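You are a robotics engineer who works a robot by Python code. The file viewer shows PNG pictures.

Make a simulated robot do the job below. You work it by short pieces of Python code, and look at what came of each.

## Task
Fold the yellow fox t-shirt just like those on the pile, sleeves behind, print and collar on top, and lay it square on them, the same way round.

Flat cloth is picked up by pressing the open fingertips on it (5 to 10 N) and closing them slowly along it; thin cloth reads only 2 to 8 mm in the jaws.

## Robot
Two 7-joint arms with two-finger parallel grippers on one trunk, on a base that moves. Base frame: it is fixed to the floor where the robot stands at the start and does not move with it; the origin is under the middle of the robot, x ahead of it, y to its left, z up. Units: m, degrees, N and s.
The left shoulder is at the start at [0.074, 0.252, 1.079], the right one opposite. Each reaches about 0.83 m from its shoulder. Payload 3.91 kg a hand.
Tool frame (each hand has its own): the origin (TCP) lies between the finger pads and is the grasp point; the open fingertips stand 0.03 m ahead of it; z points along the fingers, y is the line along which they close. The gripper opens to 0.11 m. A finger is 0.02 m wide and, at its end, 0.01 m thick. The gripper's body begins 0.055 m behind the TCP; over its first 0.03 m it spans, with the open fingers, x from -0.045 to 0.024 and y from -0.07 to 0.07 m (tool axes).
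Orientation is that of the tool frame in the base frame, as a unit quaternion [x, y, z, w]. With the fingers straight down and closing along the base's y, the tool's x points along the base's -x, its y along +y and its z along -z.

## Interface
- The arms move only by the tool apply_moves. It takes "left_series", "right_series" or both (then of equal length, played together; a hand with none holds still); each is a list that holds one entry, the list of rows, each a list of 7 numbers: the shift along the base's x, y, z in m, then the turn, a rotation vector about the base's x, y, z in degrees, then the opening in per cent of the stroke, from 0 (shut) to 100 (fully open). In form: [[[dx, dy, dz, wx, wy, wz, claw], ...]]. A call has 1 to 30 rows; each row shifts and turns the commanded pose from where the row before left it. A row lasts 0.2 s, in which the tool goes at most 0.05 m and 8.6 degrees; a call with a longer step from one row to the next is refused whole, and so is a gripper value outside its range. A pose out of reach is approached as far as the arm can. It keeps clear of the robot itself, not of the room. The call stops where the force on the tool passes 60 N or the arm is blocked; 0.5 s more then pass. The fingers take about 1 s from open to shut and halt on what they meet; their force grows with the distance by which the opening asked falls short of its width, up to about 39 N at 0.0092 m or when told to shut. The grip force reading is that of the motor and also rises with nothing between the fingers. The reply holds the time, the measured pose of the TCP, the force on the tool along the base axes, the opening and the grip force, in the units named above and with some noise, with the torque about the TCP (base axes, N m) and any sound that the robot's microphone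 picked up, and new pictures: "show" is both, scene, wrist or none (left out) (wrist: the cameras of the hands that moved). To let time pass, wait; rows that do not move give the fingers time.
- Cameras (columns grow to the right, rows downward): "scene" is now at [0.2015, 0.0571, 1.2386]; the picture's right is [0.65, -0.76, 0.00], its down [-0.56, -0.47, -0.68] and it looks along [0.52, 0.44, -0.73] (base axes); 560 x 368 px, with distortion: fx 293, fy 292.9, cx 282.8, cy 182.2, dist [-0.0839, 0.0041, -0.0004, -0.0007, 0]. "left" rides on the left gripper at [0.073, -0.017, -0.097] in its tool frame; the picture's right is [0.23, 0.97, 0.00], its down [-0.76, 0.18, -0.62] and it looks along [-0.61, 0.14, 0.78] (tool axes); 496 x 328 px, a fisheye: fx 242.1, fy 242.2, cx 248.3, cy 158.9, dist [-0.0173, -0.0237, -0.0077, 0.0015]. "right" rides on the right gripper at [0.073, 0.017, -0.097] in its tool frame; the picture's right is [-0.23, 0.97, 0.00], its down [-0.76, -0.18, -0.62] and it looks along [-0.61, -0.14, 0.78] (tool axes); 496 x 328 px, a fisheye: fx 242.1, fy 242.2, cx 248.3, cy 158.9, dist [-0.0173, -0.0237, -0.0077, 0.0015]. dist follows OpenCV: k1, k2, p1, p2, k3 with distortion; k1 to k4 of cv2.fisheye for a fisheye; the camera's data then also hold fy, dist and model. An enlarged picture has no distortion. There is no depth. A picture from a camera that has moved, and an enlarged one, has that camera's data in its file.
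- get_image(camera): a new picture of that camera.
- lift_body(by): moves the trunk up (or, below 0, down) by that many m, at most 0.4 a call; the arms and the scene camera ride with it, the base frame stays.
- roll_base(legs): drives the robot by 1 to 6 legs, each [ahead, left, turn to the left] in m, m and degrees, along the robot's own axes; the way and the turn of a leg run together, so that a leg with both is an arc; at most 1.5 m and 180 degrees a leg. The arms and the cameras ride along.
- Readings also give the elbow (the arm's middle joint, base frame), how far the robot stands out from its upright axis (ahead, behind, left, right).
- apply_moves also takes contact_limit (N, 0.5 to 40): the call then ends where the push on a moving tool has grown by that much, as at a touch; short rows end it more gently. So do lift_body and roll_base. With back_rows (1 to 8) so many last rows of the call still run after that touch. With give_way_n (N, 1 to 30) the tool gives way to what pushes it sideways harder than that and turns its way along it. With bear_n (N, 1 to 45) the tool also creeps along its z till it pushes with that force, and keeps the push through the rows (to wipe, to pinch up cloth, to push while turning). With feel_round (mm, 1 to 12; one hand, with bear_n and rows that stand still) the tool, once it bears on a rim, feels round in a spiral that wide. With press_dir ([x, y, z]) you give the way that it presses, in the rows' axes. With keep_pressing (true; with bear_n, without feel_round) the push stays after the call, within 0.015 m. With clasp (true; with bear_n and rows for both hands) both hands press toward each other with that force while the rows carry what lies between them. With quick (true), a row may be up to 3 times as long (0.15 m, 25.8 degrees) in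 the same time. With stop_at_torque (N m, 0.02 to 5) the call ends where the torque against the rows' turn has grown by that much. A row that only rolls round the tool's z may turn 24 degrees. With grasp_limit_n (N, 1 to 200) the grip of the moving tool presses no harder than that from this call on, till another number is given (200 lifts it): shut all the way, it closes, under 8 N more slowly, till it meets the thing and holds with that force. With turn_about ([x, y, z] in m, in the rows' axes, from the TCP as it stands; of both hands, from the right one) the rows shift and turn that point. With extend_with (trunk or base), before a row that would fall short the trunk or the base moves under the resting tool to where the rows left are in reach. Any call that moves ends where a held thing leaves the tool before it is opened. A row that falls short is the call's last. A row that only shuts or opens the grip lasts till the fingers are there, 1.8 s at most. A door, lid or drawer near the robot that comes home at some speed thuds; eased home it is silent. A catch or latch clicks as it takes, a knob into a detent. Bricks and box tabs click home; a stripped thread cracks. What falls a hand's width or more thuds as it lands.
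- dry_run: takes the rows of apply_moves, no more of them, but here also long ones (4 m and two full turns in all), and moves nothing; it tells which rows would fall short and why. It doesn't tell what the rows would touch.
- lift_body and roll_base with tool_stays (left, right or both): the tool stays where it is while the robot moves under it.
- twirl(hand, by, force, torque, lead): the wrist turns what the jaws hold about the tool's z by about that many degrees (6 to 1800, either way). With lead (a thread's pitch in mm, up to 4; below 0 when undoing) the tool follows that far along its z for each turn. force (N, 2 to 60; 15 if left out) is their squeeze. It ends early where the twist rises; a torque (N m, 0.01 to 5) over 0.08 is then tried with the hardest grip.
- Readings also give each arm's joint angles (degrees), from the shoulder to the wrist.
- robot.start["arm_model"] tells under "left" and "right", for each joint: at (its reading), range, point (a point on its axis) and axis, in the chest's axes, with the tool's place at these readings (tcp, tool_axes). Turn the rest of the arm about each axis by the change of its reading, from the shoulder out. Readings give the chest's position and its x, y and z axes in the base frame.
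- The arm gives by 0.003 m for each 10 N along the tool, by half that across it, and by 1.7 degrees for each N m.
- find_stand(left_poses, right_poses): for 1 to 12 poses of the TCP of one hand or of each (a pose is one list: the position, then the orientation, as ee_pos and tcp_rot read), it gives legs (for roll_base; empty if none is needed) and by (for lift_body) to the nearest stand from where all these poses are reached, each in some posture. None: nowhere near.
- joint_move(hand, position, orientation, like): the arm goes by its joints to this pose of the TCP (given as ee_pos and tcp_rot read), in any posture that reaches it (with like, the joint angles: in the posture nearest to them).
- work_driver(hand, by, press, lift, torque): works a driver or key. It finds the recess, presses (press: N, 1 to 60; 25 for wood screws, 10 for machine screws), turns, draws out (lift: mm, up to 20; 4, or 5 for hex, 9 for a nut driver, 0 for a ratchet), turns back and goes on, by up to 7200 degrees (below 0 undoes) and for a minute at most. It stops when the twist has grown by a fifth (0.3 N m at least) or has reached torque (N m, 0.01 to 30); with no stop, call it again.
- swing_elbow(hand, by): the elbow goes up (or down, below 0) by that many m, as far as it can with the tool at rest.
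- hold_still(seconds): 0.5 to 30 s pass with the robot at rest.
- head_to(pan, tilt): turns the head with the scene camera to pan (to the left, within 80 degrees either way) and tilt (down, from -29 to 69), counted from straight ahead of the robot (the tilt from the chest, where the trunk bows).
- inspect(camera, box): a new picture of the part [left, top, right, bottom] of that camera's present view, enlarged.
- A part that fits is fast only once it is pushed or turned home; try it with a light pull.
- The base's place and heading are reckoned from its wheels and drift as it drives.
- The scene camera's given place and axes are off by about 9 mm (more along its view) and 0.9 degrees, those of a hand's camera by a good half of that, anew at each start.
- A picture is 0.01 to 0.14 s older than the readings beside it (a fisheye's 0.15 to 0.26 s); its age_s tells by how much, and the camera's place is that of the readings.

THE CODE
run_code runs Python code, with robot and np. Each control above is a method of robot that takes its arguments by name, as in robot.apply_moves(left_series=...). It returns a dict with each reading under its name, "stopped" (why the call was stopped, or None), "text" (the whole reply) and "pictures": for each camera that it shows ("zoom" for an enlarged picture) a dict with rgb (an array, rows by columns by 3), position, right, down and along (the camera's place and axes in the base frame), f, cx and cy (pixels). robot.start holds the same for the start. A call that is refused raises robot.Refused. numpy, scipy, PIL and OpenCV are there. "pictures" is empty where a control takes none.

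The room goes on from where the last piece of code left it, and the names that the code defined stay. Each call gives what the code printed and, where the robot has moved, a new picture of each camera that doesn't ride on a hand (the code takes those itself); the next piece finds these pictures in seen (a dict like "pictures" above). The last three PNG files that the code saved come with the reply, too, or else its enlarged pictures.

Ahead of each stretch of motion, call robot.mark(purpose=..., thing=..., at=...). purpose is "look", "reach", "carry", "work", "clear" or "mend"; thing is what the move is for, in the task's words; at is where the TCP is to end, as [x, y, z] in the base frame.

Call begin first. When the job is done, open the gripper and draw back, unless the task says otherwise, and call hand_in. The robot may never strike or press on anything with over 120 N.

Request:
begin()

```text
The code runs in /workdir/runs/start0.
clock: 0.0
left_ee_pos: [0.3934, 0.4193, 1.0845]
left_tcp_rot: [-0.002, 1.0, 0.002, -0.002]
left_ft_force: [0.0, 0.0, 0.0]
left_wrist_torque: [0.0, 0.0, 0.0]
left_gripper_width: 0.11
left_grasp_force: 0.0
left_joint angles: [28.4, 119.0, 18.5, 111.5, 122.3, -92.4, 27.9]
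left_elbow: [0.1109, 0.5381, 1.2471]
right_ee_pos: [0.4279, 0.0705, 1.0656]
right_tcp_rot: [0.003, 1.0, -0.001, 0.0]
right_ft_force: [0.0, 0.0, 0.0]
right_wrist_torque: [0.0, 0.0, 0.0]
right_gripper_width: 0.11
right_grasp_force: 0.0
right_joint angles: [143.3, 1.5, -84.7, 85.7, -68.2, 97.1, -93.1]
right_elbow: [0.3821, -0.2311, 1.207]
trunk travel left (down, up): [-0.343, 0.172]
robot x, y, heading: [-0.0019, 0.0002, 0.1]
stands out: [0.48, 0.31, 0.62, 0.31]
chest position: [0.0571, -0.0002, 1.0893]
chest axes: [[0.8553, 0.0, -0.5182], [0.0, 1.0, 0.0], [0.5182, 0.0, 0.8553]]
head pan, tilt: [40.2, 47.0]
at 0 s; pictures: scene
```

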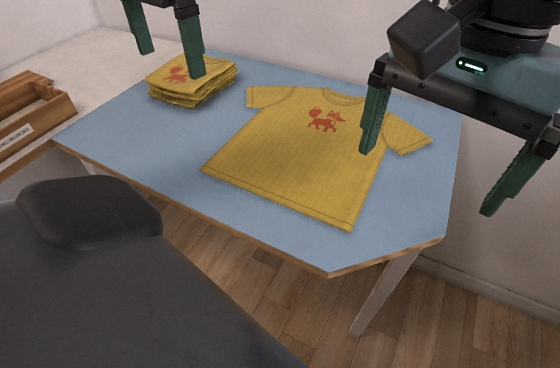

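```python
import numpy as np, cv2
from PIL import Image
print(robot.start.keys())
for k,v in robot.start.items():
    if k not in('pictures','text'): print(k,v)
def save(p,name,s=1):
    im=Image.fromarray(np.array(p['rgb']).astype('uint8'))
    if s!=1: im=im.resize((int(im.width*s),int(im.height*s)),Image.LANCZOS)
    im.save(name)
P0={}
for c in ['scene','left','right']:
    r=robot.get_image(camera=c)
    p=r['pictures'][c]; P0[c]=p
    print(c,{k:v for k,v in p.items() if k!='rgb'})
    save(p,c+'0.png',2)
```

```text
dict_keys(['stopped', 'text', 'clock', 'left_ee_pos', 'left_tcp_rot', 'left_ft_force', 'left_wrist_torque', 'left_gripper_width', 'left_grasp_force', 'left_joint angles', 'left_elbow', 'right_ee_pos', 'right_tcp_rot', 'right_ft_force', 'right_wrist_torque', 'right_gripper_width', 'right_grasp_force', 'right_joint angles', 'right_elbow', 'trunk travel left (down, up)', 'robot x, y, heading', 'stands out', 'chest position', 'chest axes', 'head pan, tilt', 'pictures', 'arm_model'])
stopped None
clock 0.0
left_ee_pos [0.3934, 0.4193, 1.0845]
left_tcp_rot [-0.002, 1.0, 0.002, -0.002]
left_ft_force [0.0, 0.0, 0.0]
left_wrist_torque [0.0, 0.0, 0.0]
left_gripper_width 0.11
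left_grasp_force 0.0
left_joint angles [28.4, 119.0, 18.5, 111.5, 122.3, -92.4, 27.9]
left_elbow [0.1109, 0.5381, 1.2471]
right_ee_pos [0.4279, 0.0705, 1.0656]
right_tcp_rot [0.003, 1.0, -0.001, 0.0]
right_ft_force [0.0, 0.0, 0.0]
right_wrist_torque [0.0, 0.0, 0.0]
right_gripper_width 0.11
right_grasp_force 0.0
right_joint angles [143.3, 1.5, -84.7, 85.7, -68.2, 97.1, -93.1]
right_elbow [0.3821, -0.2311, 1.207]
trunk travel left (down, up) [-0.343, 0.172]
robot x, y, heading [-0.0019, 0.0002, 0.1]
stands out [0.48, 0.31, 0.62, 0.31]
chest position [0.0571, -0.0002, 1.0893]
chest axes [[0.8553, 0.0, -0.5182], [0.0, 1.0, 0.0], [0.5182, 0.0, 0.8553]]
head pan, tilt [40.2, 47.0]
arm_model {'left': {'at': [28.4, 119.01, 18.52, 111.52, 122.32, -92.42, 27.91], 'range': [[-66.0, 170.0], [-23.0, 147.0], [-147.0, 147.0], [2.0, 144.0], [-164.0, 164.0], [-115.0, 115.0], [-172.0, 172.0]], 'point': [[0.02, 0.182, 0.0], [0.02, 0.252, 0.0], [-0.003, 0.3393, 0.0426], [-0.0357, 0.5384, 0.1628], [0.0381, 0.5155, 0.2306], [0.1922, 0.4186, 0.333], [0.2205, 0.4188, 0.2859]], 'axis': [[0.0, -1.0, 0.0], [0.8796, 0.0, 0.4757], [0.2307, -0.8746, -0.4265], [0.6738, 0.4598, -0.5784], [-0.7377, 0.464, -0.4904], [-0.3965, -0.8857, -0.2416], [-0.5149, -0.0034, 0.8573]], 'slides': [False, False, False, False, False, False, False], 'tcp': [0.29, 0.4192, 0.1701], 'tool_axes': [[-0.8573, -0.0042, -0.5149], [-0.0054, 1.0, 0.0007], [0.5149, 0.0034, -0.8573]]}, 'right': {'at': [143.3, 1.47, -84.73, 85.68, -68.2, 97.12, -93.06], 'range': [[-66.0, 170.0], [-23.0, 147.0], [-147.0, 147.0], [2.0, 144.0], [-164.0, 164.0], [-115.0, 115.0], [-172.0, 172.0]], 'point': [[0.02, -0.182, 0.0], [0.02, -0.252, 0.0], [0.0796, -0.2546, 0.08], [0.2171, -0.2307, 0.269], [0.2338, -0.1363, 0.3062], [0.231, 0.0706, 0.3345], [0.2594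, 0.0706, 0.2874]], 'axis': [[0.0, -1.0, 0.0], [0.8018, 0.0, -0.5976], [0.5974, -0.0257, 0.8015], [-0.7998, -0.0919, 0.5931], [-0.0133, 0.9907, 0.1356], [-0.8542, 0.0593, -0.5166], [0.5174, -0.0011, -0.8557]], 'slides': [False, False, False, False, False, False, False], 'tcp': [0.3293, 0.0704, 0.1719], 'tool_axes': [[-0.8557, 0.0059, -0.5174], [0.0056, 1.0, 0.0021], [0.5174, -0.0011, -0.8557]]}}
scene {'position': array([0.2015, 0.0571, 1.2386]), 'right': array([ 0.6456, -0.7637,  0.    ]), 'down': array([-0.5583, -0.4719, -0.6824]), 'along': array([ 0.5212,  0.4405, -0.731 ]), 'f': 293.0, 'cx': 282.8, 'cy': 182.2, 'fy': 292.9, 'dist': array([-0.0839,  0.0041, -0.0004, -0.0007,  0.    ]), 'model': 'radial', 'age_s': 0.018}
left {'position': array([0.3209, 0.4019, 1.1811]), 'right': array([-0.2293,  0.9734,  0.0041]), 'down': array([0.7633, 0.1773, 0.6212]), 'along': array([ 0.6039,  0.1456, -0.7837]), 'f': 242.1, 'cx': 248.3, 'cy': 158.9, 'fy': 242.2, 'dist': array([-0.0173, -0.0237, -0.0077,  0.0015]), 'model': 'fisheye', 'age_s': 0.237}
right {'position': array([0.3547, 0.0879, 1.1644]), 'right': array([ 0.2348,  0.972 , -0.001 ]), 'down': array([ 0.7604, -0.1831,  0.6231]), 'along': array([ 0.6055, -0.1471, -0.7821]), 'f': 242.1, 'cx': 248.3, 'cy': 158.9, 'fy': 242.2, 'dist': array([-0.0173, -0.0237, -0.0077,  0.0015]), 'model': 'fisheye', 'age_s': 0.196}
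at 0 s; pictures: scene0.png, left0.png, right0.png
```

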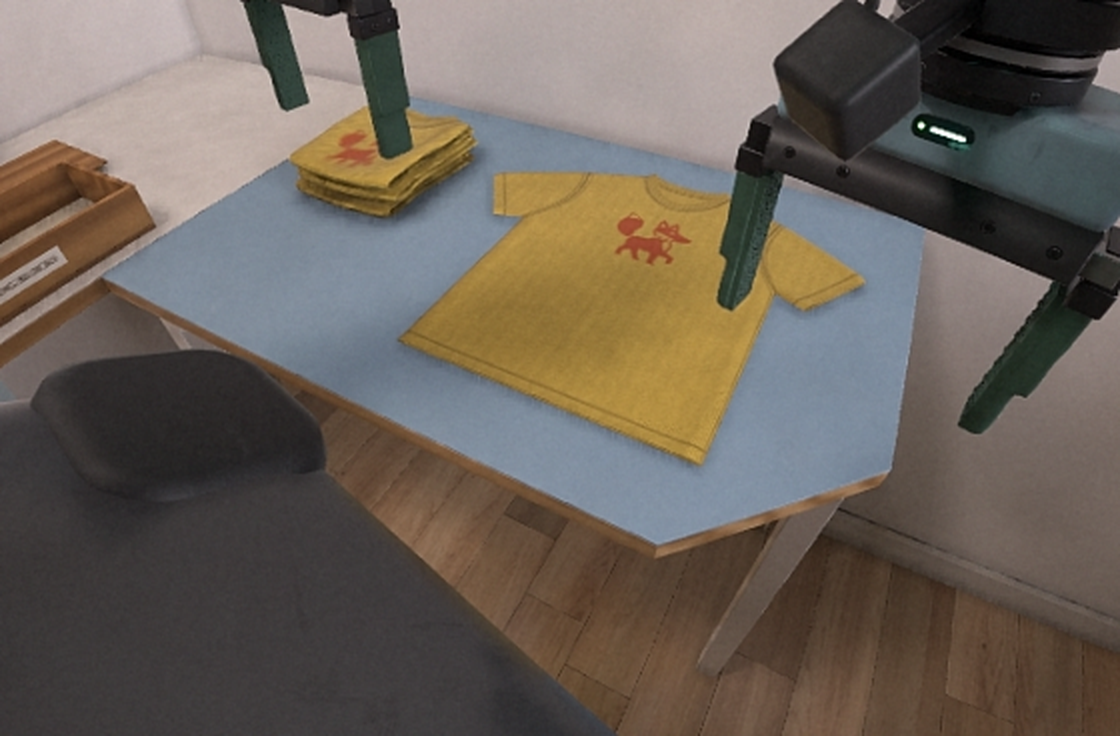

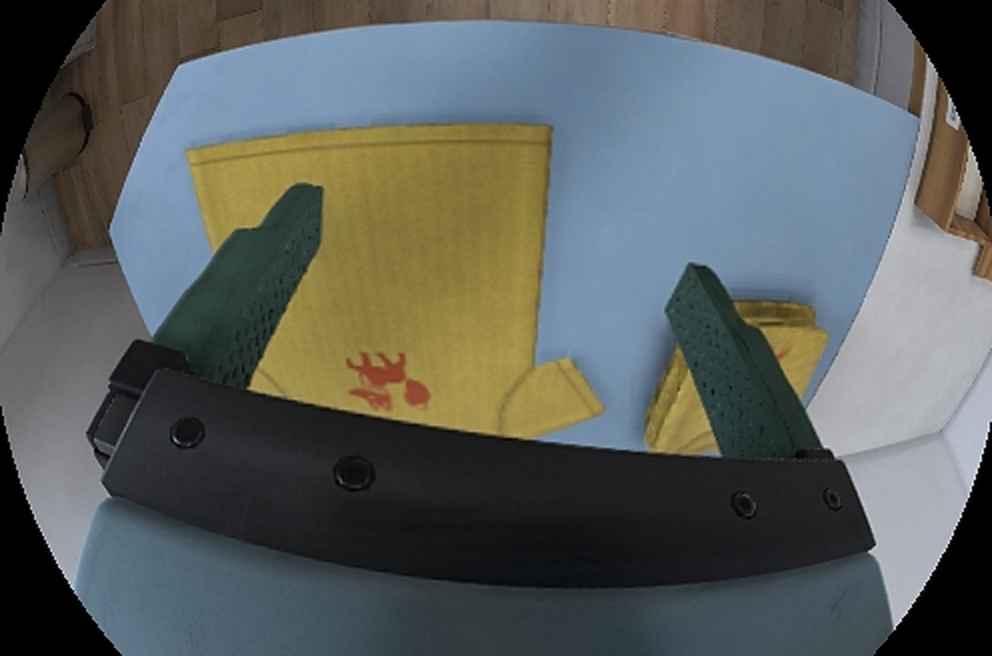

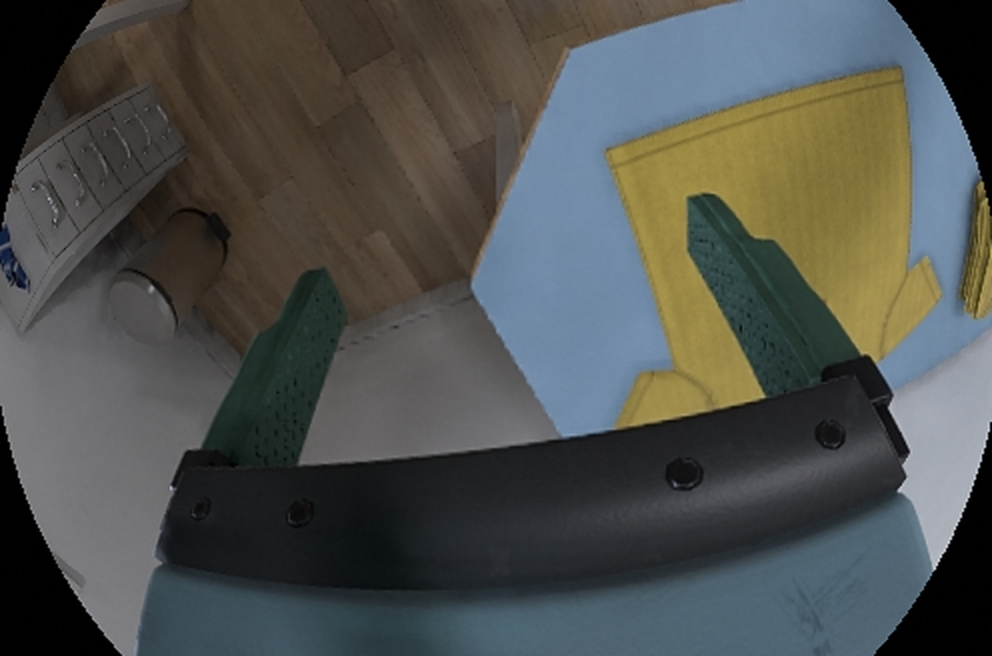

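```python
Z={}
r=robot.inspect(camera='scene',box=[135,40,250,120]); Z['pile']=r['pictures']['zoom']; save(Z['pile'],'z1.png')
print({k:v for k,v in Z['pile'].items() if k!='rgb'},Z['pile']['rgb'].shape)
r=robot.inspect(camera='left',box=[310,130,430,240]); Z['pileL']=r['pictures']['zoom']; save(Z['pileL'],'z2.png')
r=robot.inspect(camera='scene',box=[190,70,450,245]); Z['shirt']=r['pictures']['zoom']; save(Z['shirt'],'z3.png')
```

```text
{'position': array([0.2015, 0.0571, 1.2386]), 'right': array([ 0.6456, -0.7637,  0.    ]), 'down': array([-0.5583, -0.4719, -0.6824]), 'along': array([ 0.5212,  0.4405, -0.731 ]), 'f': 1258.1, 'cx': 681.9, 'cy': 637.4, 'age_s': 0.018} (369, 560, 3)
at 0 s; pictures: z1.png, z2.png, z3.png
```

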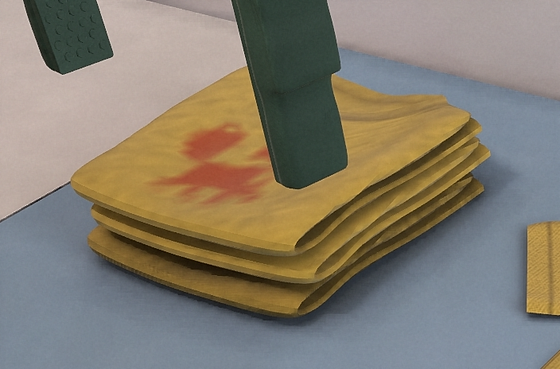

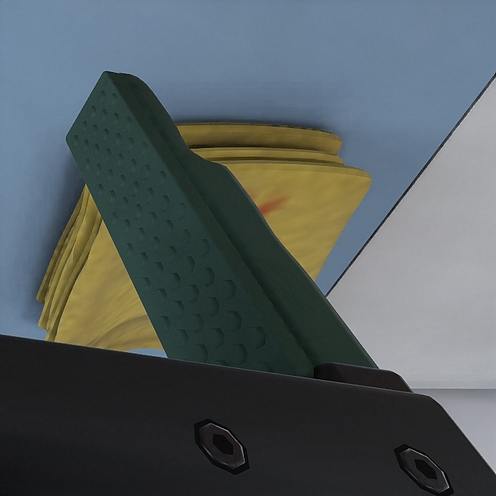

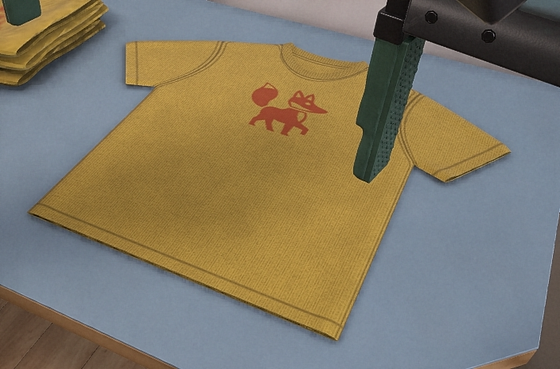

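```python
def ray(p,u,v):
    K=np.array([[p['f'],0,p['cx']],[0,p.get('fy',p['f']),p['cy']],[0,0,1.]])
    pt=np.array([[[u,v]]],float)
    m=p.get('model')
    if m=='fisheye': n=cv2.fisheye.undistortPoints(pt,K,np.array(p['dist'],float))[0,0]
    elif m=='radial': n=cv2.undistortPointsIter(pt,K,np.array(p['dist'],float),None,None,(3,50,1e-9))[0,0]
    else: n=np.array([(u-p['cx'])/p['f'],(v-p['cy'])/p['f']])
    d=n[0]*np.array(p['right'])+n[1]*np.array(p['down'])+np.array(p['along'])
    return np.array(p['position']),d/np.linalg.norm(d)
def onz(p,u,v,z):
    o,d=ray(p,u,v); return o+d*(z-o[2])/d[2]
def tri(obs):
    A=np.zeros((3,3));b=np.zeros(3);R=[]
    for p,u,v in obs:
        o,d=ray(p,u,v);M=np.eye(3)-np.outer(d,d);A+=M;b+=M@o;R.append((o,M))
    x=np.linalg.solve(A,b)
    return x,[round(float(np.linalg.norm(M@(x-o))),4) for o,M in R]
def proj(p,X):
    X=np.atleast_2d(X)-np.array(p['position'])
    c=np.stack([X@np.array(p['right']),X@np.array(p['down']),X@np.array(p['along'])],-1)
    m=p.get('model'); fy=p.get('fy',p['f'])
    if m=='fisheye':
        r=np.hypot(c[:,0],c[:,1]); th=np.arctan2(r,c[:,2]); k=p['dist']
        td=th*(1+k[0]*th**2+k[1]*th**4+k[2]*th**6+k[3]*th**8)
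        x=c[:,0]/np.maximum(r,1e-9)*td;y=c[:,1]/np.maximum(r,1e-9)*td
        bad=th>1.35
    else:
        x=c[:,0]/c[:,2];y=c[:,1]/c[:,2]; bad=c[:,2]<=0.01
        if m=='radial':
            k1,k2,p1,p2,k3=p['dist'];r2=x*x+y*y;s=1+k1*r2+k2*r2**2+k3*r2**3
            bad|=r2>3
            x,y=x*s+2*p1*x*y+p2*(r2+2*x*x),y*s+p1*(r2+2*y*y)+2*p2*x*y
    o=np.stack([x*p['f']+p['cx'],y*fy+p['cy']],-1); o[bad]=-1e4
    return o
S,L,R=P0['scene'],P0['left'],P0['right']
np.set_printoptions(precision=4,suppress=True)
print('hemR',tri([(S,703/2,464/2),(L,188/2,151/2),(R,607/2,150/2)]))
print('hemL',tri([(S,399/2,340/2),(L,552/2,126/2),(R,902/2,67/2)]))
print('tab1',tri([(S,657/2,545/2),(L,178/2,65/2),(R,570/2,48/2)]))
print('tab2',tri([(S,890/2,470/2),(L,110/2,230/2),(R,473/2,287/2)]))
print('slvL low',tri([(S,494/2,215/2),(L,569/2,358/2),(R,930/2,256/2)]))
print('slvL up',tri([(S,495/2,173/2),(L,605/2,411/2),(R,942/2,297/2)]))
print('slvR low',tri([(S,803/2,310/2),(R,640/2,373/2)]))
print('tab3',tri([(S,104/2,277/2),(L,920/2,119/2)]))
```

```text
hemR (array([0.4897, 0.1464, 0.8058]), [0.0058, 0.0058, 0.0029])
hemL (array([0.4194, 0.4699, 0.8075]), [0.0033, 0.0075, 0.0058])
tab1 (array([0.4035, 0.1335, 0.8054]), [0.0045, 0.0045, 0.0039])
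tab2 (array([0.5936, 0.0121, 0.8037]), [0.0055, 0.0055, 0.0044])
slvL low (array([0.6534, 0.5613, 0.8078]), [0.0025, 0.0069, 0.0062])
slvL up (array([0.7376, 0.6403, 0.8018]), [0.0072, 0.0087, 0.0079])
slvR low (array([0.6721, 0.1471, 0.868 ]), [0.0058, 0.0058])
tab3 (array([0.2468, 0.8305, 0.8224]), [0.0025, 0.0025])
at 0 s; pictures: none, as the robot has not moved
```

```python
def ortho(p,z,xr=(0.2,1.0),yr=(-0.05,1.05),res=0.001,grid=0.05,name=None):
    xs=np.arange(xr[1],xr[0],-res); ys=np.arange(yr[1],yr[0],-res)
    X,Y=np.meshgrid(xs,ys,indexing='ij')
    uv=proj(p,np.stack([X.ravel(),Y.ravel(),np.full(X.size,z)],-1)).reshape(X.shape+(2,)).astype('float32')
    im=cv2.remap(np.array(p['rgb']).astype('uint8'),uv[...,0],uv[...,1],cv2.INTER_CUBIC)
    if grid:
        ov=im.copy()
        for x in np.arange(np.ceil(xr[0]/grid)*grid,xr[1],grid):
            i=int(round((xr[1]-x)/res)); cv2.line(ov,(0,i),(im.shape[1],i),(255,255,255),1)
        for y in np.arange(np.ceil(yr[0]/grid)*grid,yr[1],grid):
            j=int(round((yr[1]-y)/res)); cv2.line(ov,(j,0),(j,im.shape[0]),(255,255,255),1)
        im=cv2.addWeighted(im,0.8,ov,0.2,0)
        for x in np.arange(np.ceil(xr[0]/grid)*grid,xr[1],grid):
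            i=int(round((xr[1]-x)/res)); cv2.putText(im,'%.2f'%x,(0,i),0,0.4,(0,255,255),1)
        for y in np.arange(np.ceil(yr[0]/grid)*grid,yr[1],grid):
            j=int(round((yr[1]-y)/res)); cv2.putText(im,'%.2f'%y,(j-14,12),0,0.4,(0,255,255),1)
    if name: Image.fromarray(im).save(name)
    return im
ortho(S,0.805,name='o1.png');ortho(L,0.805,name='o2.png');ortho(R,0.805,name='o3.png');
```

```text
at 0 s; pictures: o1.png, o2.png, o3.png
```

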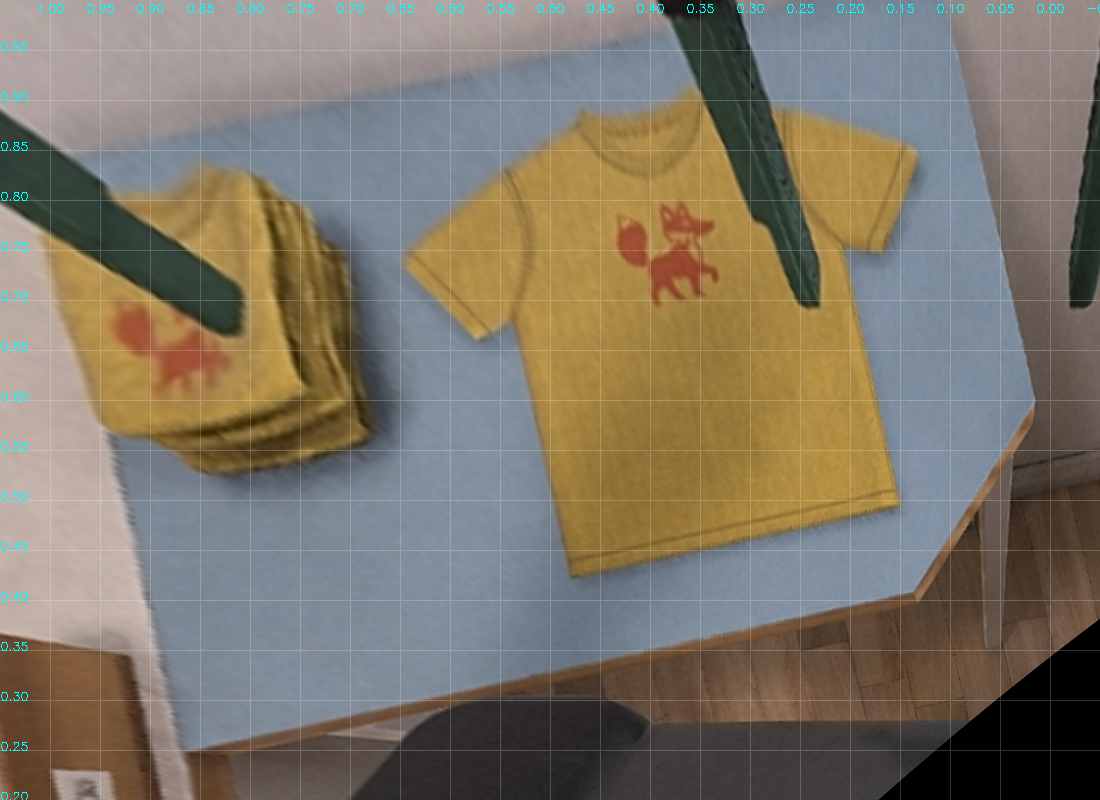

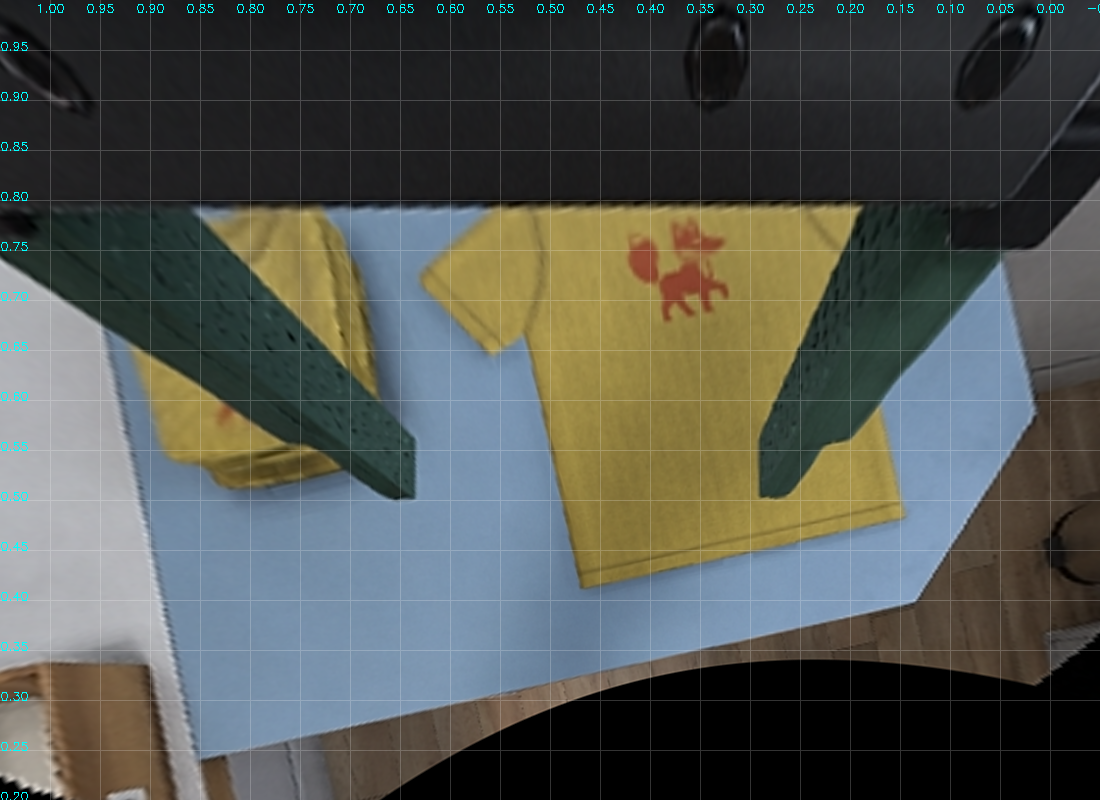

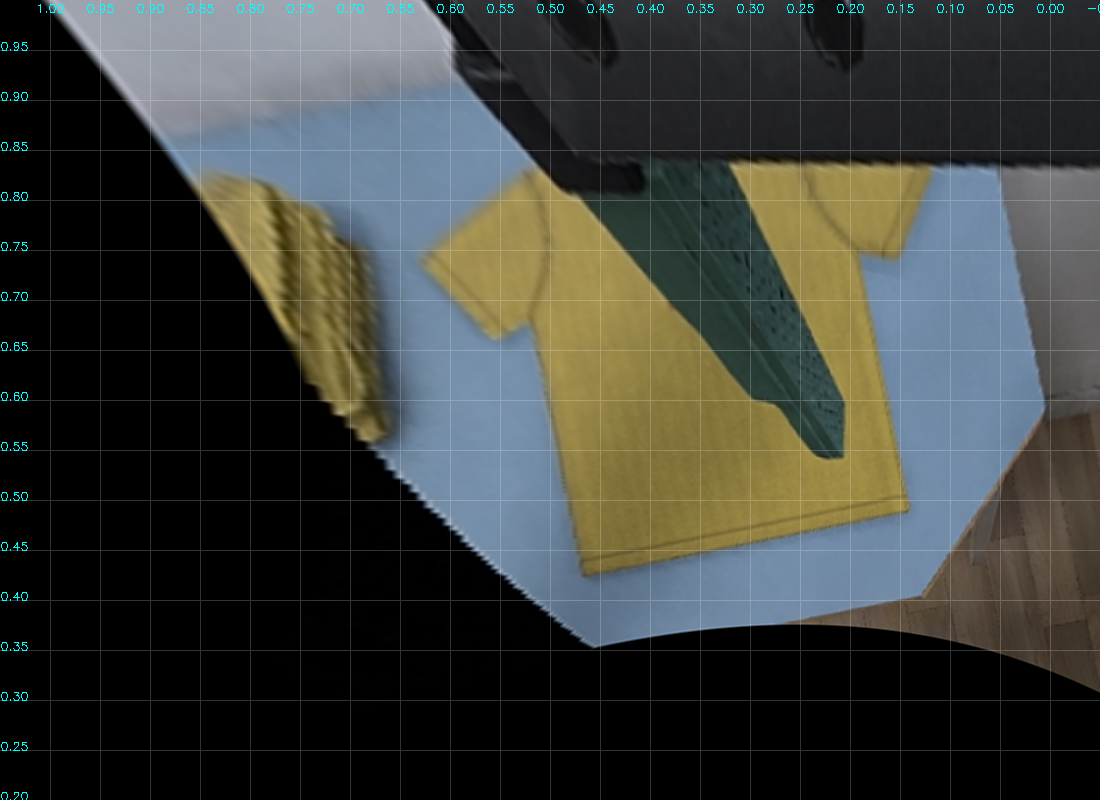

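```python
r=robot.inspect(camera='scene',box=[305,75,375,125]); save(r['pictures']['zoom'],'z1.png',1.6)
r=robot.inspect(camera='scene',box=[305,190,375,240]); save(r['pictures']['zoom'],'z2.png',1.6)
r=robot.inspect(camera='scene',box=[175,55,250,112]); Z['pile2']=r['pictures']['zoom']; save(r['pictures']['zoom'],'z3.png',1.8)
```

```text
at 0 s; pictures: z1.png, z2.png, z3.png
```

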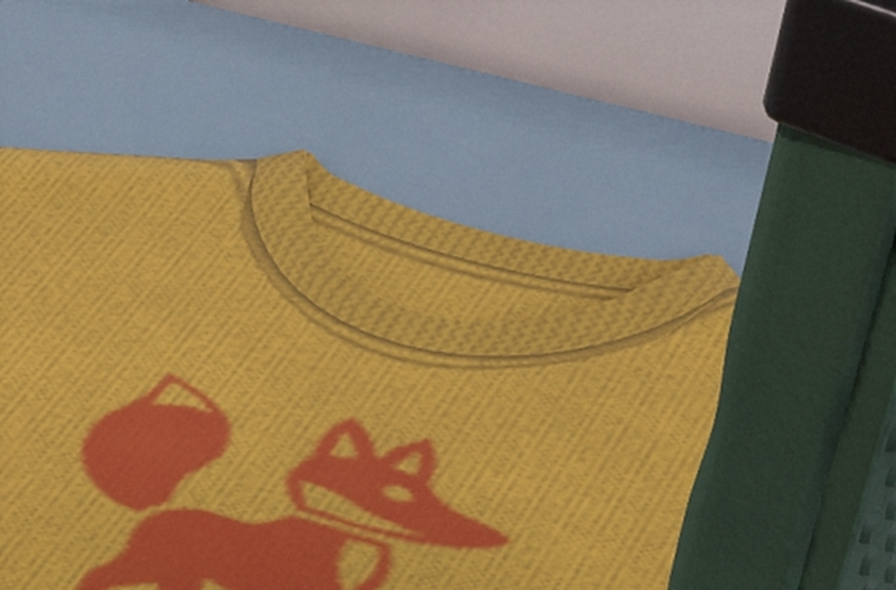

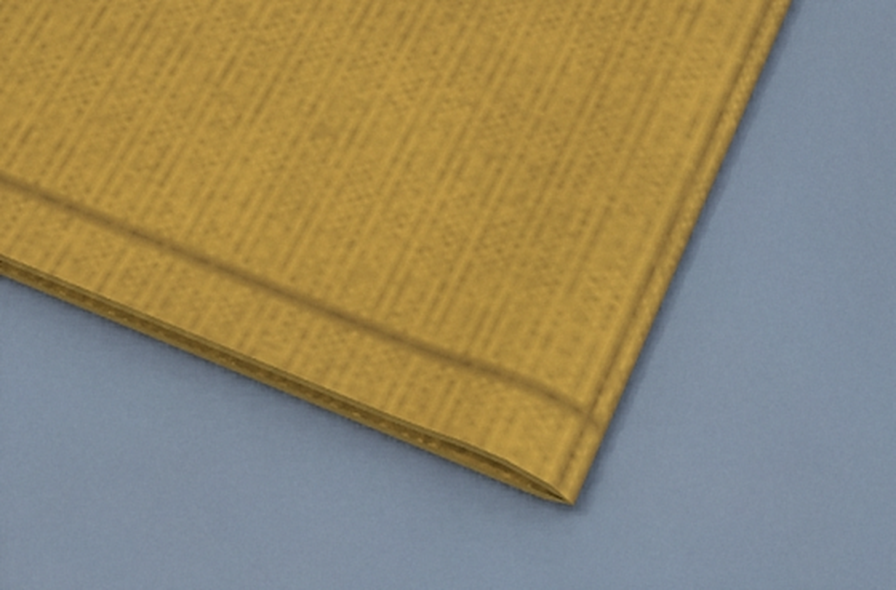

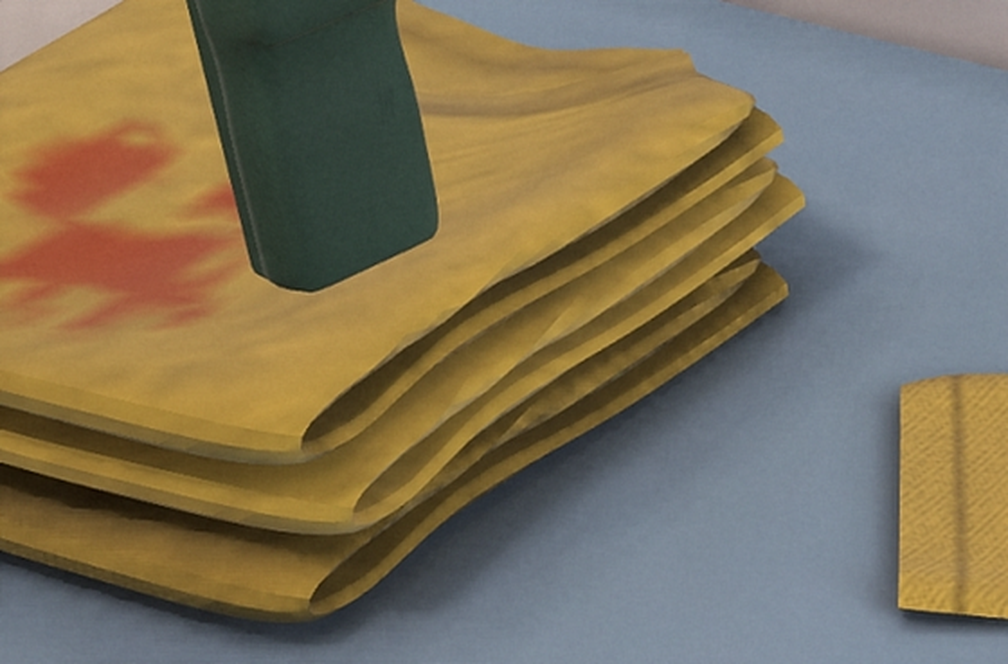

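```python
import time
robot.mark(purpose='look',thing='floor in front of the table',at=robot.start['left_ee_pos'])
t=time.time()
r=robot.head_to(pan=15,tilt=69)
print(time.time()-t); print(r['text'])
P1=r['pictures']['scene']; save(P1,'s.png',2)
```

```text
0.5759017467498779
clock: 1.3
left_ee_pos: [0.3934, 0.4193, 1.0845]
left_tcp_rot: [-0.002, 1.0, 0.002, -0.002]
left_ft_force: [-0.1, 0.0, 0.0]
left_wrist_torque: [0.0, -0.01, 0.0]
left_gripper_width: 0.11
left_grasp_force: 0.0
left_joint angles: [28.4, 119.0, 18.5, 111.5, 122.3, -92.4, 27.9]
left_elbow: [0.1109, 0.5381, 1.2471]
right_ee_pos: [0.428, 0.0705, 1.0656]
right_tcp_rot: [0.003, 1.0, -0.001, 0.0]
right_ft_force: [0.0, -0.1, 0.0]
right_wrist_torque: [0.02, 0.0, 0.0]
right_gripper_width: 0.11
right_grasp_force: 0.0
right_joint angles: [143.3, 1.5, -84.7, 85.7, -68.2, 97.1, -93.1]
right_elbow: [0.3821, -0.2311, 1.207]
trunk travel left (down, up): [-0.343, 0.172]
robot x, y, heading: [-0.0019, 0.0002, 0.1]
stands out: [0.48, 0.31, 0.62, 0.31]
chest position: [0.0571, -0.0002, 1.0893]
chest axes: [[0.8553, 0.0, -0.5182], [0.0, 1.0, 0.0], [0.5182, 0.0, 0.8553]]
head pan, tilt: [15.0, 68.8]
at 1 s; pictures: scene, s.png
```

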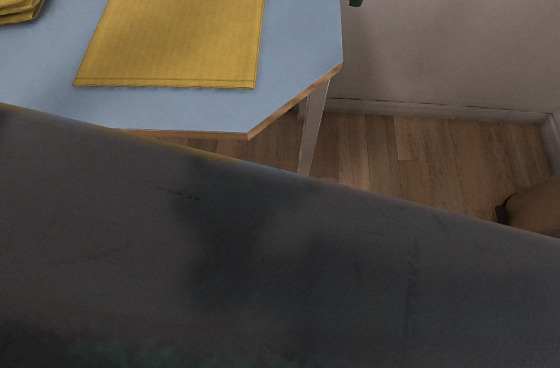

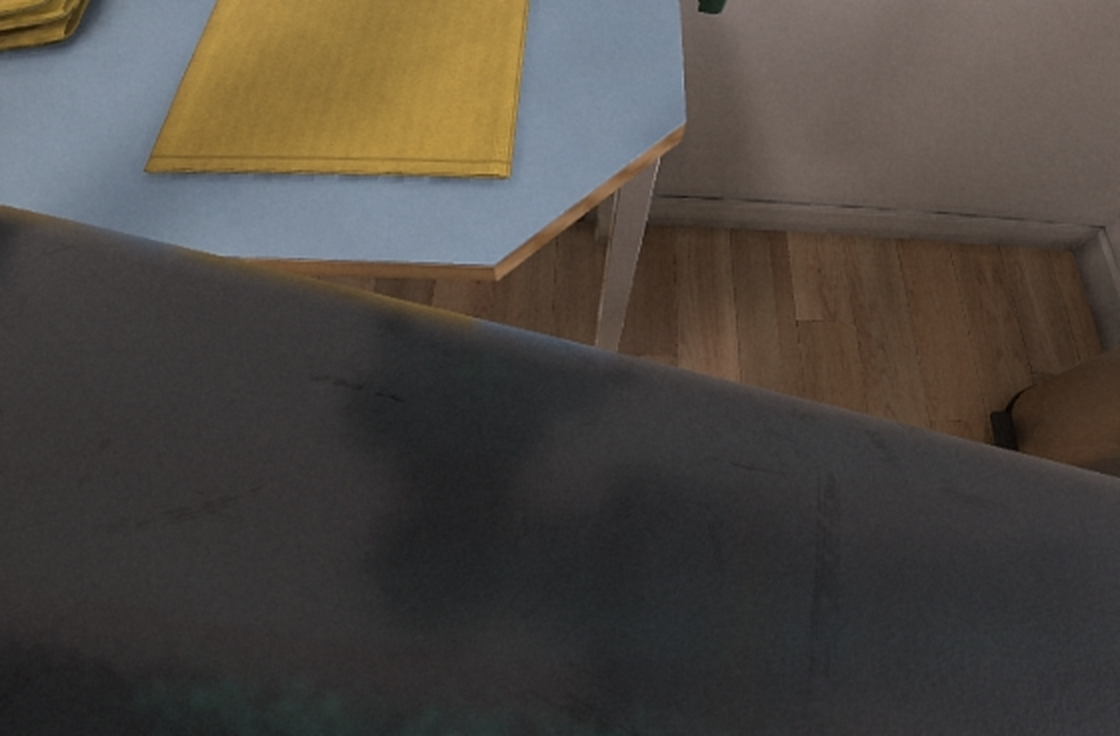

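```python
from scipy.spatial.transform import Rotation as Rot
from scipy.optimize import least_squares
th=np.radians(12.2); EA=np.array([np.cos(th),np.sin(th),0]); EB=np.array([-np.sin(th),np.cos(th),0]); EZ=np.array([0,0,1.])
O=np.array([0.453,0.308,0])-0.086*EA
def W(a,b,z): return O+a*EA+b*EB+z*EZ
def T(X): X=np.array(X)-O; return np.array([X@EA,X@EB,X[2]])
print('leg foot',T(onz(S,707/2,672/2,0)),'left leg',T(onz(S,175/2,330/2,0.72)),T(onz(S,190/2,350/2,0.65)))
print('robot',T([0,0,0]))
AM=robot.start['arm_model']
def fk(h,q,full=False):
    m=AM[h]; Rm=np.eye(3); t=np.zeros(3); pts=[]
    for i in range(7):
        p=np.array(m['point'][i]);a=np.array(m['axis'][i]);a=a/np.linalg.norm(a)
        pts.append(Rm@p+t)
        Ri=Rot.from_rotvec(a*np.radians(q[i]-m['at'][i])).as_matrix()
        t=Rm@(p-Ri@p)+t; Rm=Rm@Ri
    P=Rm@np.array(m['tcp'])+t; A=Rm@np.array(m['tool_axes']).T
    return (P,A,pts) if full else (P,A)
st=robot.start
C=np.array(st['chest axes']);c0=np.array(st['chest position'])
P,A=fk('left',st['left_joint angles']); print(c0+C.T@P, c0+C@P, st['left_ee_pos'])
print(C.T@A, Rot.from_quat(st['left_tcp_rot']).as_matrix())
```

```text
leg foot [ 0.2035 -0.2881  0.    ] left leg [0.0251 0.5248 0.72  ] [0.0403 0.5628 0.65  ]
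robot [-0.4219 -0.2053  0.    ]
[0.3934 0.4192 1.0844] [0.2171 0.4192 1.3851] [0.3934, 0.4193, 1.0845]
[[-1.0001 -0.0046 -0.0035]
 [-0.0045  1.      0.0033]
 [ 0.0035  0.0033 -1.0001]] [[-1.    -0.004 -0.004]
 [-0.004  1.     0.004]
 [ 0.004  0.004 -1.   ]]
at 1 s; pictures: none, as the robot has not moved
```

```python
RT=np.stack([EA,EB,EZ],1)   # table frame -> base
def ori(yaw=0,pitch=0,roll=0):
    # table frame: fingers down, closing along b; yaw about z; pitch>0: fingers lean ahead (+a); roll>0: fingers lean to +b
    D=np.diag([-1.,1,-1])
    return RT@Rot.from_euler('x',roll,degrees=True).as_matrix()@Rot.from_euler('y',-pitch,degrees=True).as_matrix()@Rot.from_euler('z',yaw,degrees=True).as_matrix()@D
def pose(a,b,z,Rm): return list(W(a,b,z))+list(Rot.from_matrix(Rm).as_quat())
for yl,yr in [(0,0),(-90,90),(90,-90)]:
    r=robot.find_stand(left_poses=[pose(0.49,0.13,0.835,ori(yl))],right_poses=[pose(0.49,-0.13,0.835,ori(yr))])
    print(yl,r['text'] if r else r)
```

```text
0 legs: [[0.3, 0.225, 0.0], [0.0, 0.0, 15.0]]
by: 0.0
-90 legs: [[0.3, 0.225, 0.0], [0.0, 0.0, 15.0]]
by: 0.0
90 legs: [[0.3, 0.225, 0.0], [0.0, 0.0, 15.0]]
by: 0.0
at 1 s; pictures: scene
```

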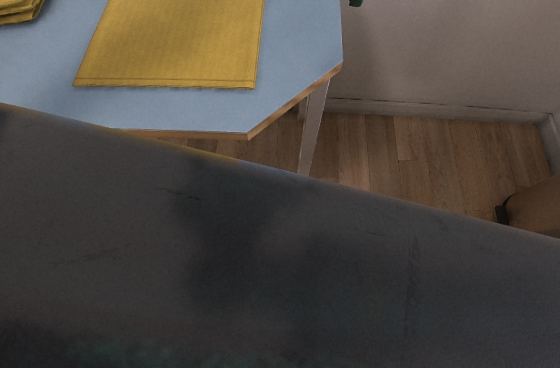

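```python
def chest_for(a,b,hd=0,dz=0):
    Rb=RT@Rot.from_euler('z',hd,degrees=True).as_matrix()
    return W(a,b,0)+Rb@np.array([0.059,0,1.0893+dz]), Rb@C.T
rng=np.random.default_rng(0)
def ik(h,P,Rm,ch,q0=None,n=6,margin=4):
    c,Rc=ch; Pc=Rc.T@(P-c); Ac=Rc.T@Rm
    lo,hi=np.array(AM[h]['range']).T; lo=lo+margin;hi=hi-margin
    best=None
    for k in range(n):
        q=np.clip(q0,lo+.1,hi-.1) if (k==0 and q0 is not None) else rng.uniform(lo,hi)
        qq=q.copy()
        def f(q):
            p,A=fk(h,q); return np.r_[(p-Pc)*1000,Rot.from_matrix(A@Ac.T).as_rotvec()*200,(q-qq)*0.003]
        s=least_squares(f,q,bounds=(lo,hi),max_nfev=60)
        e=np.linalg.norm(s.fun[:6])
        if best is None or e<best[0]: best=(e,s.x)
        if e<0.5:break
    return best
for h in ['left','right']:
    _,_,pts=fk(h,AM[h]['at'],True)
    print(np.linalg.norm(pts[3]-pts[1]),np.linalg.norm(pts[5]-pts[3]),np.linalg.norm(np.array(AM[h]['tcp'])-pts[5]))
for ar in [-0.25,-0.2,-0.17,-0.14]:
    for pit in [0,15,30]:
        e,q=ik('left',W(0.49,0.13,0.83),ori(0,pit),chest_for(ar,0),n=3)
        print(ar,pit,round(e,1),q.round(0))
```

```text
0.3341126905701129 0.30863974144623696 0.19000423679486728
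0.3341602908784944 0.3086505305357501 0.19000444731637203
-0.25 0 25.4 [ 119.   -6. -123.   11.  121.  -77.   15.]
-0.25 15 70.1 [ 112.   -6.  -11.    6. -160.   73.  168.]
-0.25 30 0.0 [ 103.   14.  -68.   58. -134.   71. -137.]
-0.2 0 0.0 [ 114.    5.  -83.   35. -100.   87. -151.]
-0.2 15 0.0 [ 90.   4. -33.  61.  25. -98.  27.]
-0.2 30 0.0 [ 98.  21. -67.  77.  42. -79.  50.]
-0.17 0 0.0 [ 119.   13.  -99.   53.  -86.   82. -141.]
-0.17 15 0.0 [103.  20. -70.  72.  58. -87.  48.]
-0.17 30 99.0 [129. -19. 143.  38.  52.  57. 168.]
-0.14 0 0.0 [  91.    8.  -40.   66.   41. -111.   34.]
-0.14 15 0.0 [ 114.   26.  -90.   82. -109.   78. -122.]
-0.14 30 0.0 [  89.   24.  -59.   94. -144.   89. -127.]
at 1 s; pictures: none, as the robot has not moved
```

```python
def stand_T(r):
    x,y,hd=0,0,0
    for l in r['legs']:
        c,s=np.cos(np.radians(hd)),np.sin(np.radians(hd)); x+=c*l[0]-s*l[1]; y+=s*l[0]+c*l[1]; hd+=l[2]
    return T([x,y,0])[:2],hd-12.2,r['by']
for a in [0.35,0.42,0.49,0.56]:
    r=robot.find_stand(left_poses=[pose(a,0.13,0.835,ori(-90))],right_poses=[pose(a,-0.13,0.835,ori(90))])
    print(a,stand_T(r) if r and r.get('legs') is not None else r)
r=robot.find_stand(left_poses=[pose(0.49,0.50,0.9,ori(-90))],right_poses=[pose(0.49,0.38,0.9,ori(90))])
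print('pile',stand_T(r) if r and r.get('legs') is not None else r)
r=robot.find_stand(left_poses=[pose(0.49,0.44,0.9,ori(-90))])
print('pile1',stand_T(r) if r and r.get('legs') is not None else r)
```

```text
0.35 (array([-0.1544, -0.0329]), -12.2, 0.0)
0.42 (array([-0.0811, -0.0488]), -12.2, 0.0)
0.49 (array([-0.0811, -0.0488]), 2.8000000000000007, 0.0)
0.56 (array([0.0081, 0.0087]), 2.8000000000000007, 0.1)
pile (array([-0.0335,  0.1711]), 17.8, 0.1)
pile1 (array([-0.0811, -0.0488]), -12.2, 0.0)
at 1 s; pictures: scene
```

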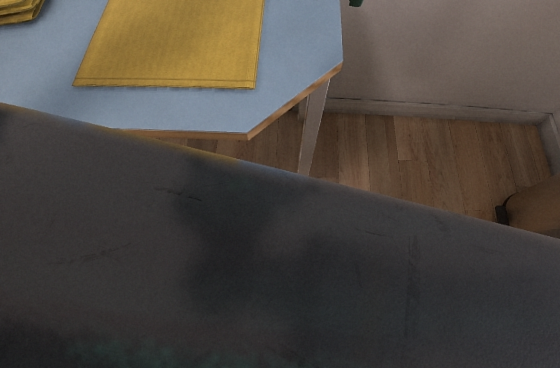

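```python
def base_T(r):
    x,y,hd=r['robot x, y, heading']; t=T([x,y,0]); return t[0],t[1],hd-12.2
def leg_to(r,a,b,hd=0):
    x,y,h0=r['robot x, y, heading']; d=W(a,b,0)[:2]-np.array([x,y]); dh=hd+12.2-h0
    m=np.radians(h0+dh/2); k=np.sinc(np.radians(dh)/2/np.pi)
    return [float((np.cos(m)*d[0]+np.sin(m)*d[1])/k),float((-np.sin(m)*d[0]+np.cos(m)*d[1])/k),float(dh)]
robot.mark(purpose='reach',thing='yellow fox t-shirt',at=list(W(0.19,0.47,1.085)))
r=robot.head_to(pan=10,tilt=45)
lg=leg_to(r,-0.205,0.04); print(lg)
r=robot.roll_base(legs=[lg]); print(r['text']); print(base_T(r)); last=r
P2={c:robot.get_image(camera=c)['pictures'][c] for c in ['scene','left','right']}
for c in P2: save(P2[c],c+'.png',2)
```

```text
[0.19201868735442626, 0.26689690719812376, 12.1]
clock: 5.9
left_ee_pos: [0.4618, 0.7872, 1.0842]
left_tcp_rot: [-0.11, 0.994, 0.002, -0.002]
left_ft_force: [0.5, -0.3, 0.6]
left_wrist_torque: [0.05, 0.06, 0.01]
left_gripper_width: 0.11
left_grasp_force: 0.1
left_joint angles: [28.4, 119.0, 18.5, 111.5, 122.3, -92.4, 27.9]
left_elbow: [0.1601, 0.843, 1.247]
right_ee_pos: [0.5701, 0.4535, 1.0654]
right_tcp_rot: [-0.105, 0.995, -0.001, -0.001]
right_ft_force: [-0.1, 0.0, -0.1]
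right_wrist_torque: [0.0, -0.01, 0.0]
right_gripper_width: 0.11
right_grasp_force: 0.0
right_joint angles: [143.3, 1.5, -84.7, 85.7, -68.2, 97.1, -93.1]
right_elbow: [0.5899, 0.149, 1.2069]
trunk travel left (down, up): [-0.343, 0.172]
robot x, y, heading: [0.1667, 0.289, 12.4]
stands out: [0.48, 0.31, 0.62, 0.31]
chest position: [0.2228, 0.3057, 1.0892]
chest axes: [[0.8355, 0.1824, -0.5183], [-0.2134, 0.977, -0.0002], [0.5063, 0.1107, 0.8552]]
head pan, tilt: [10.1, 45.1]
(np.float64(-0.19784934166676169), np.float64(0.04193138723374193), 0.20000000000000107)
at 6 s; pictures: scene, scene.png, left.png, right.png
```

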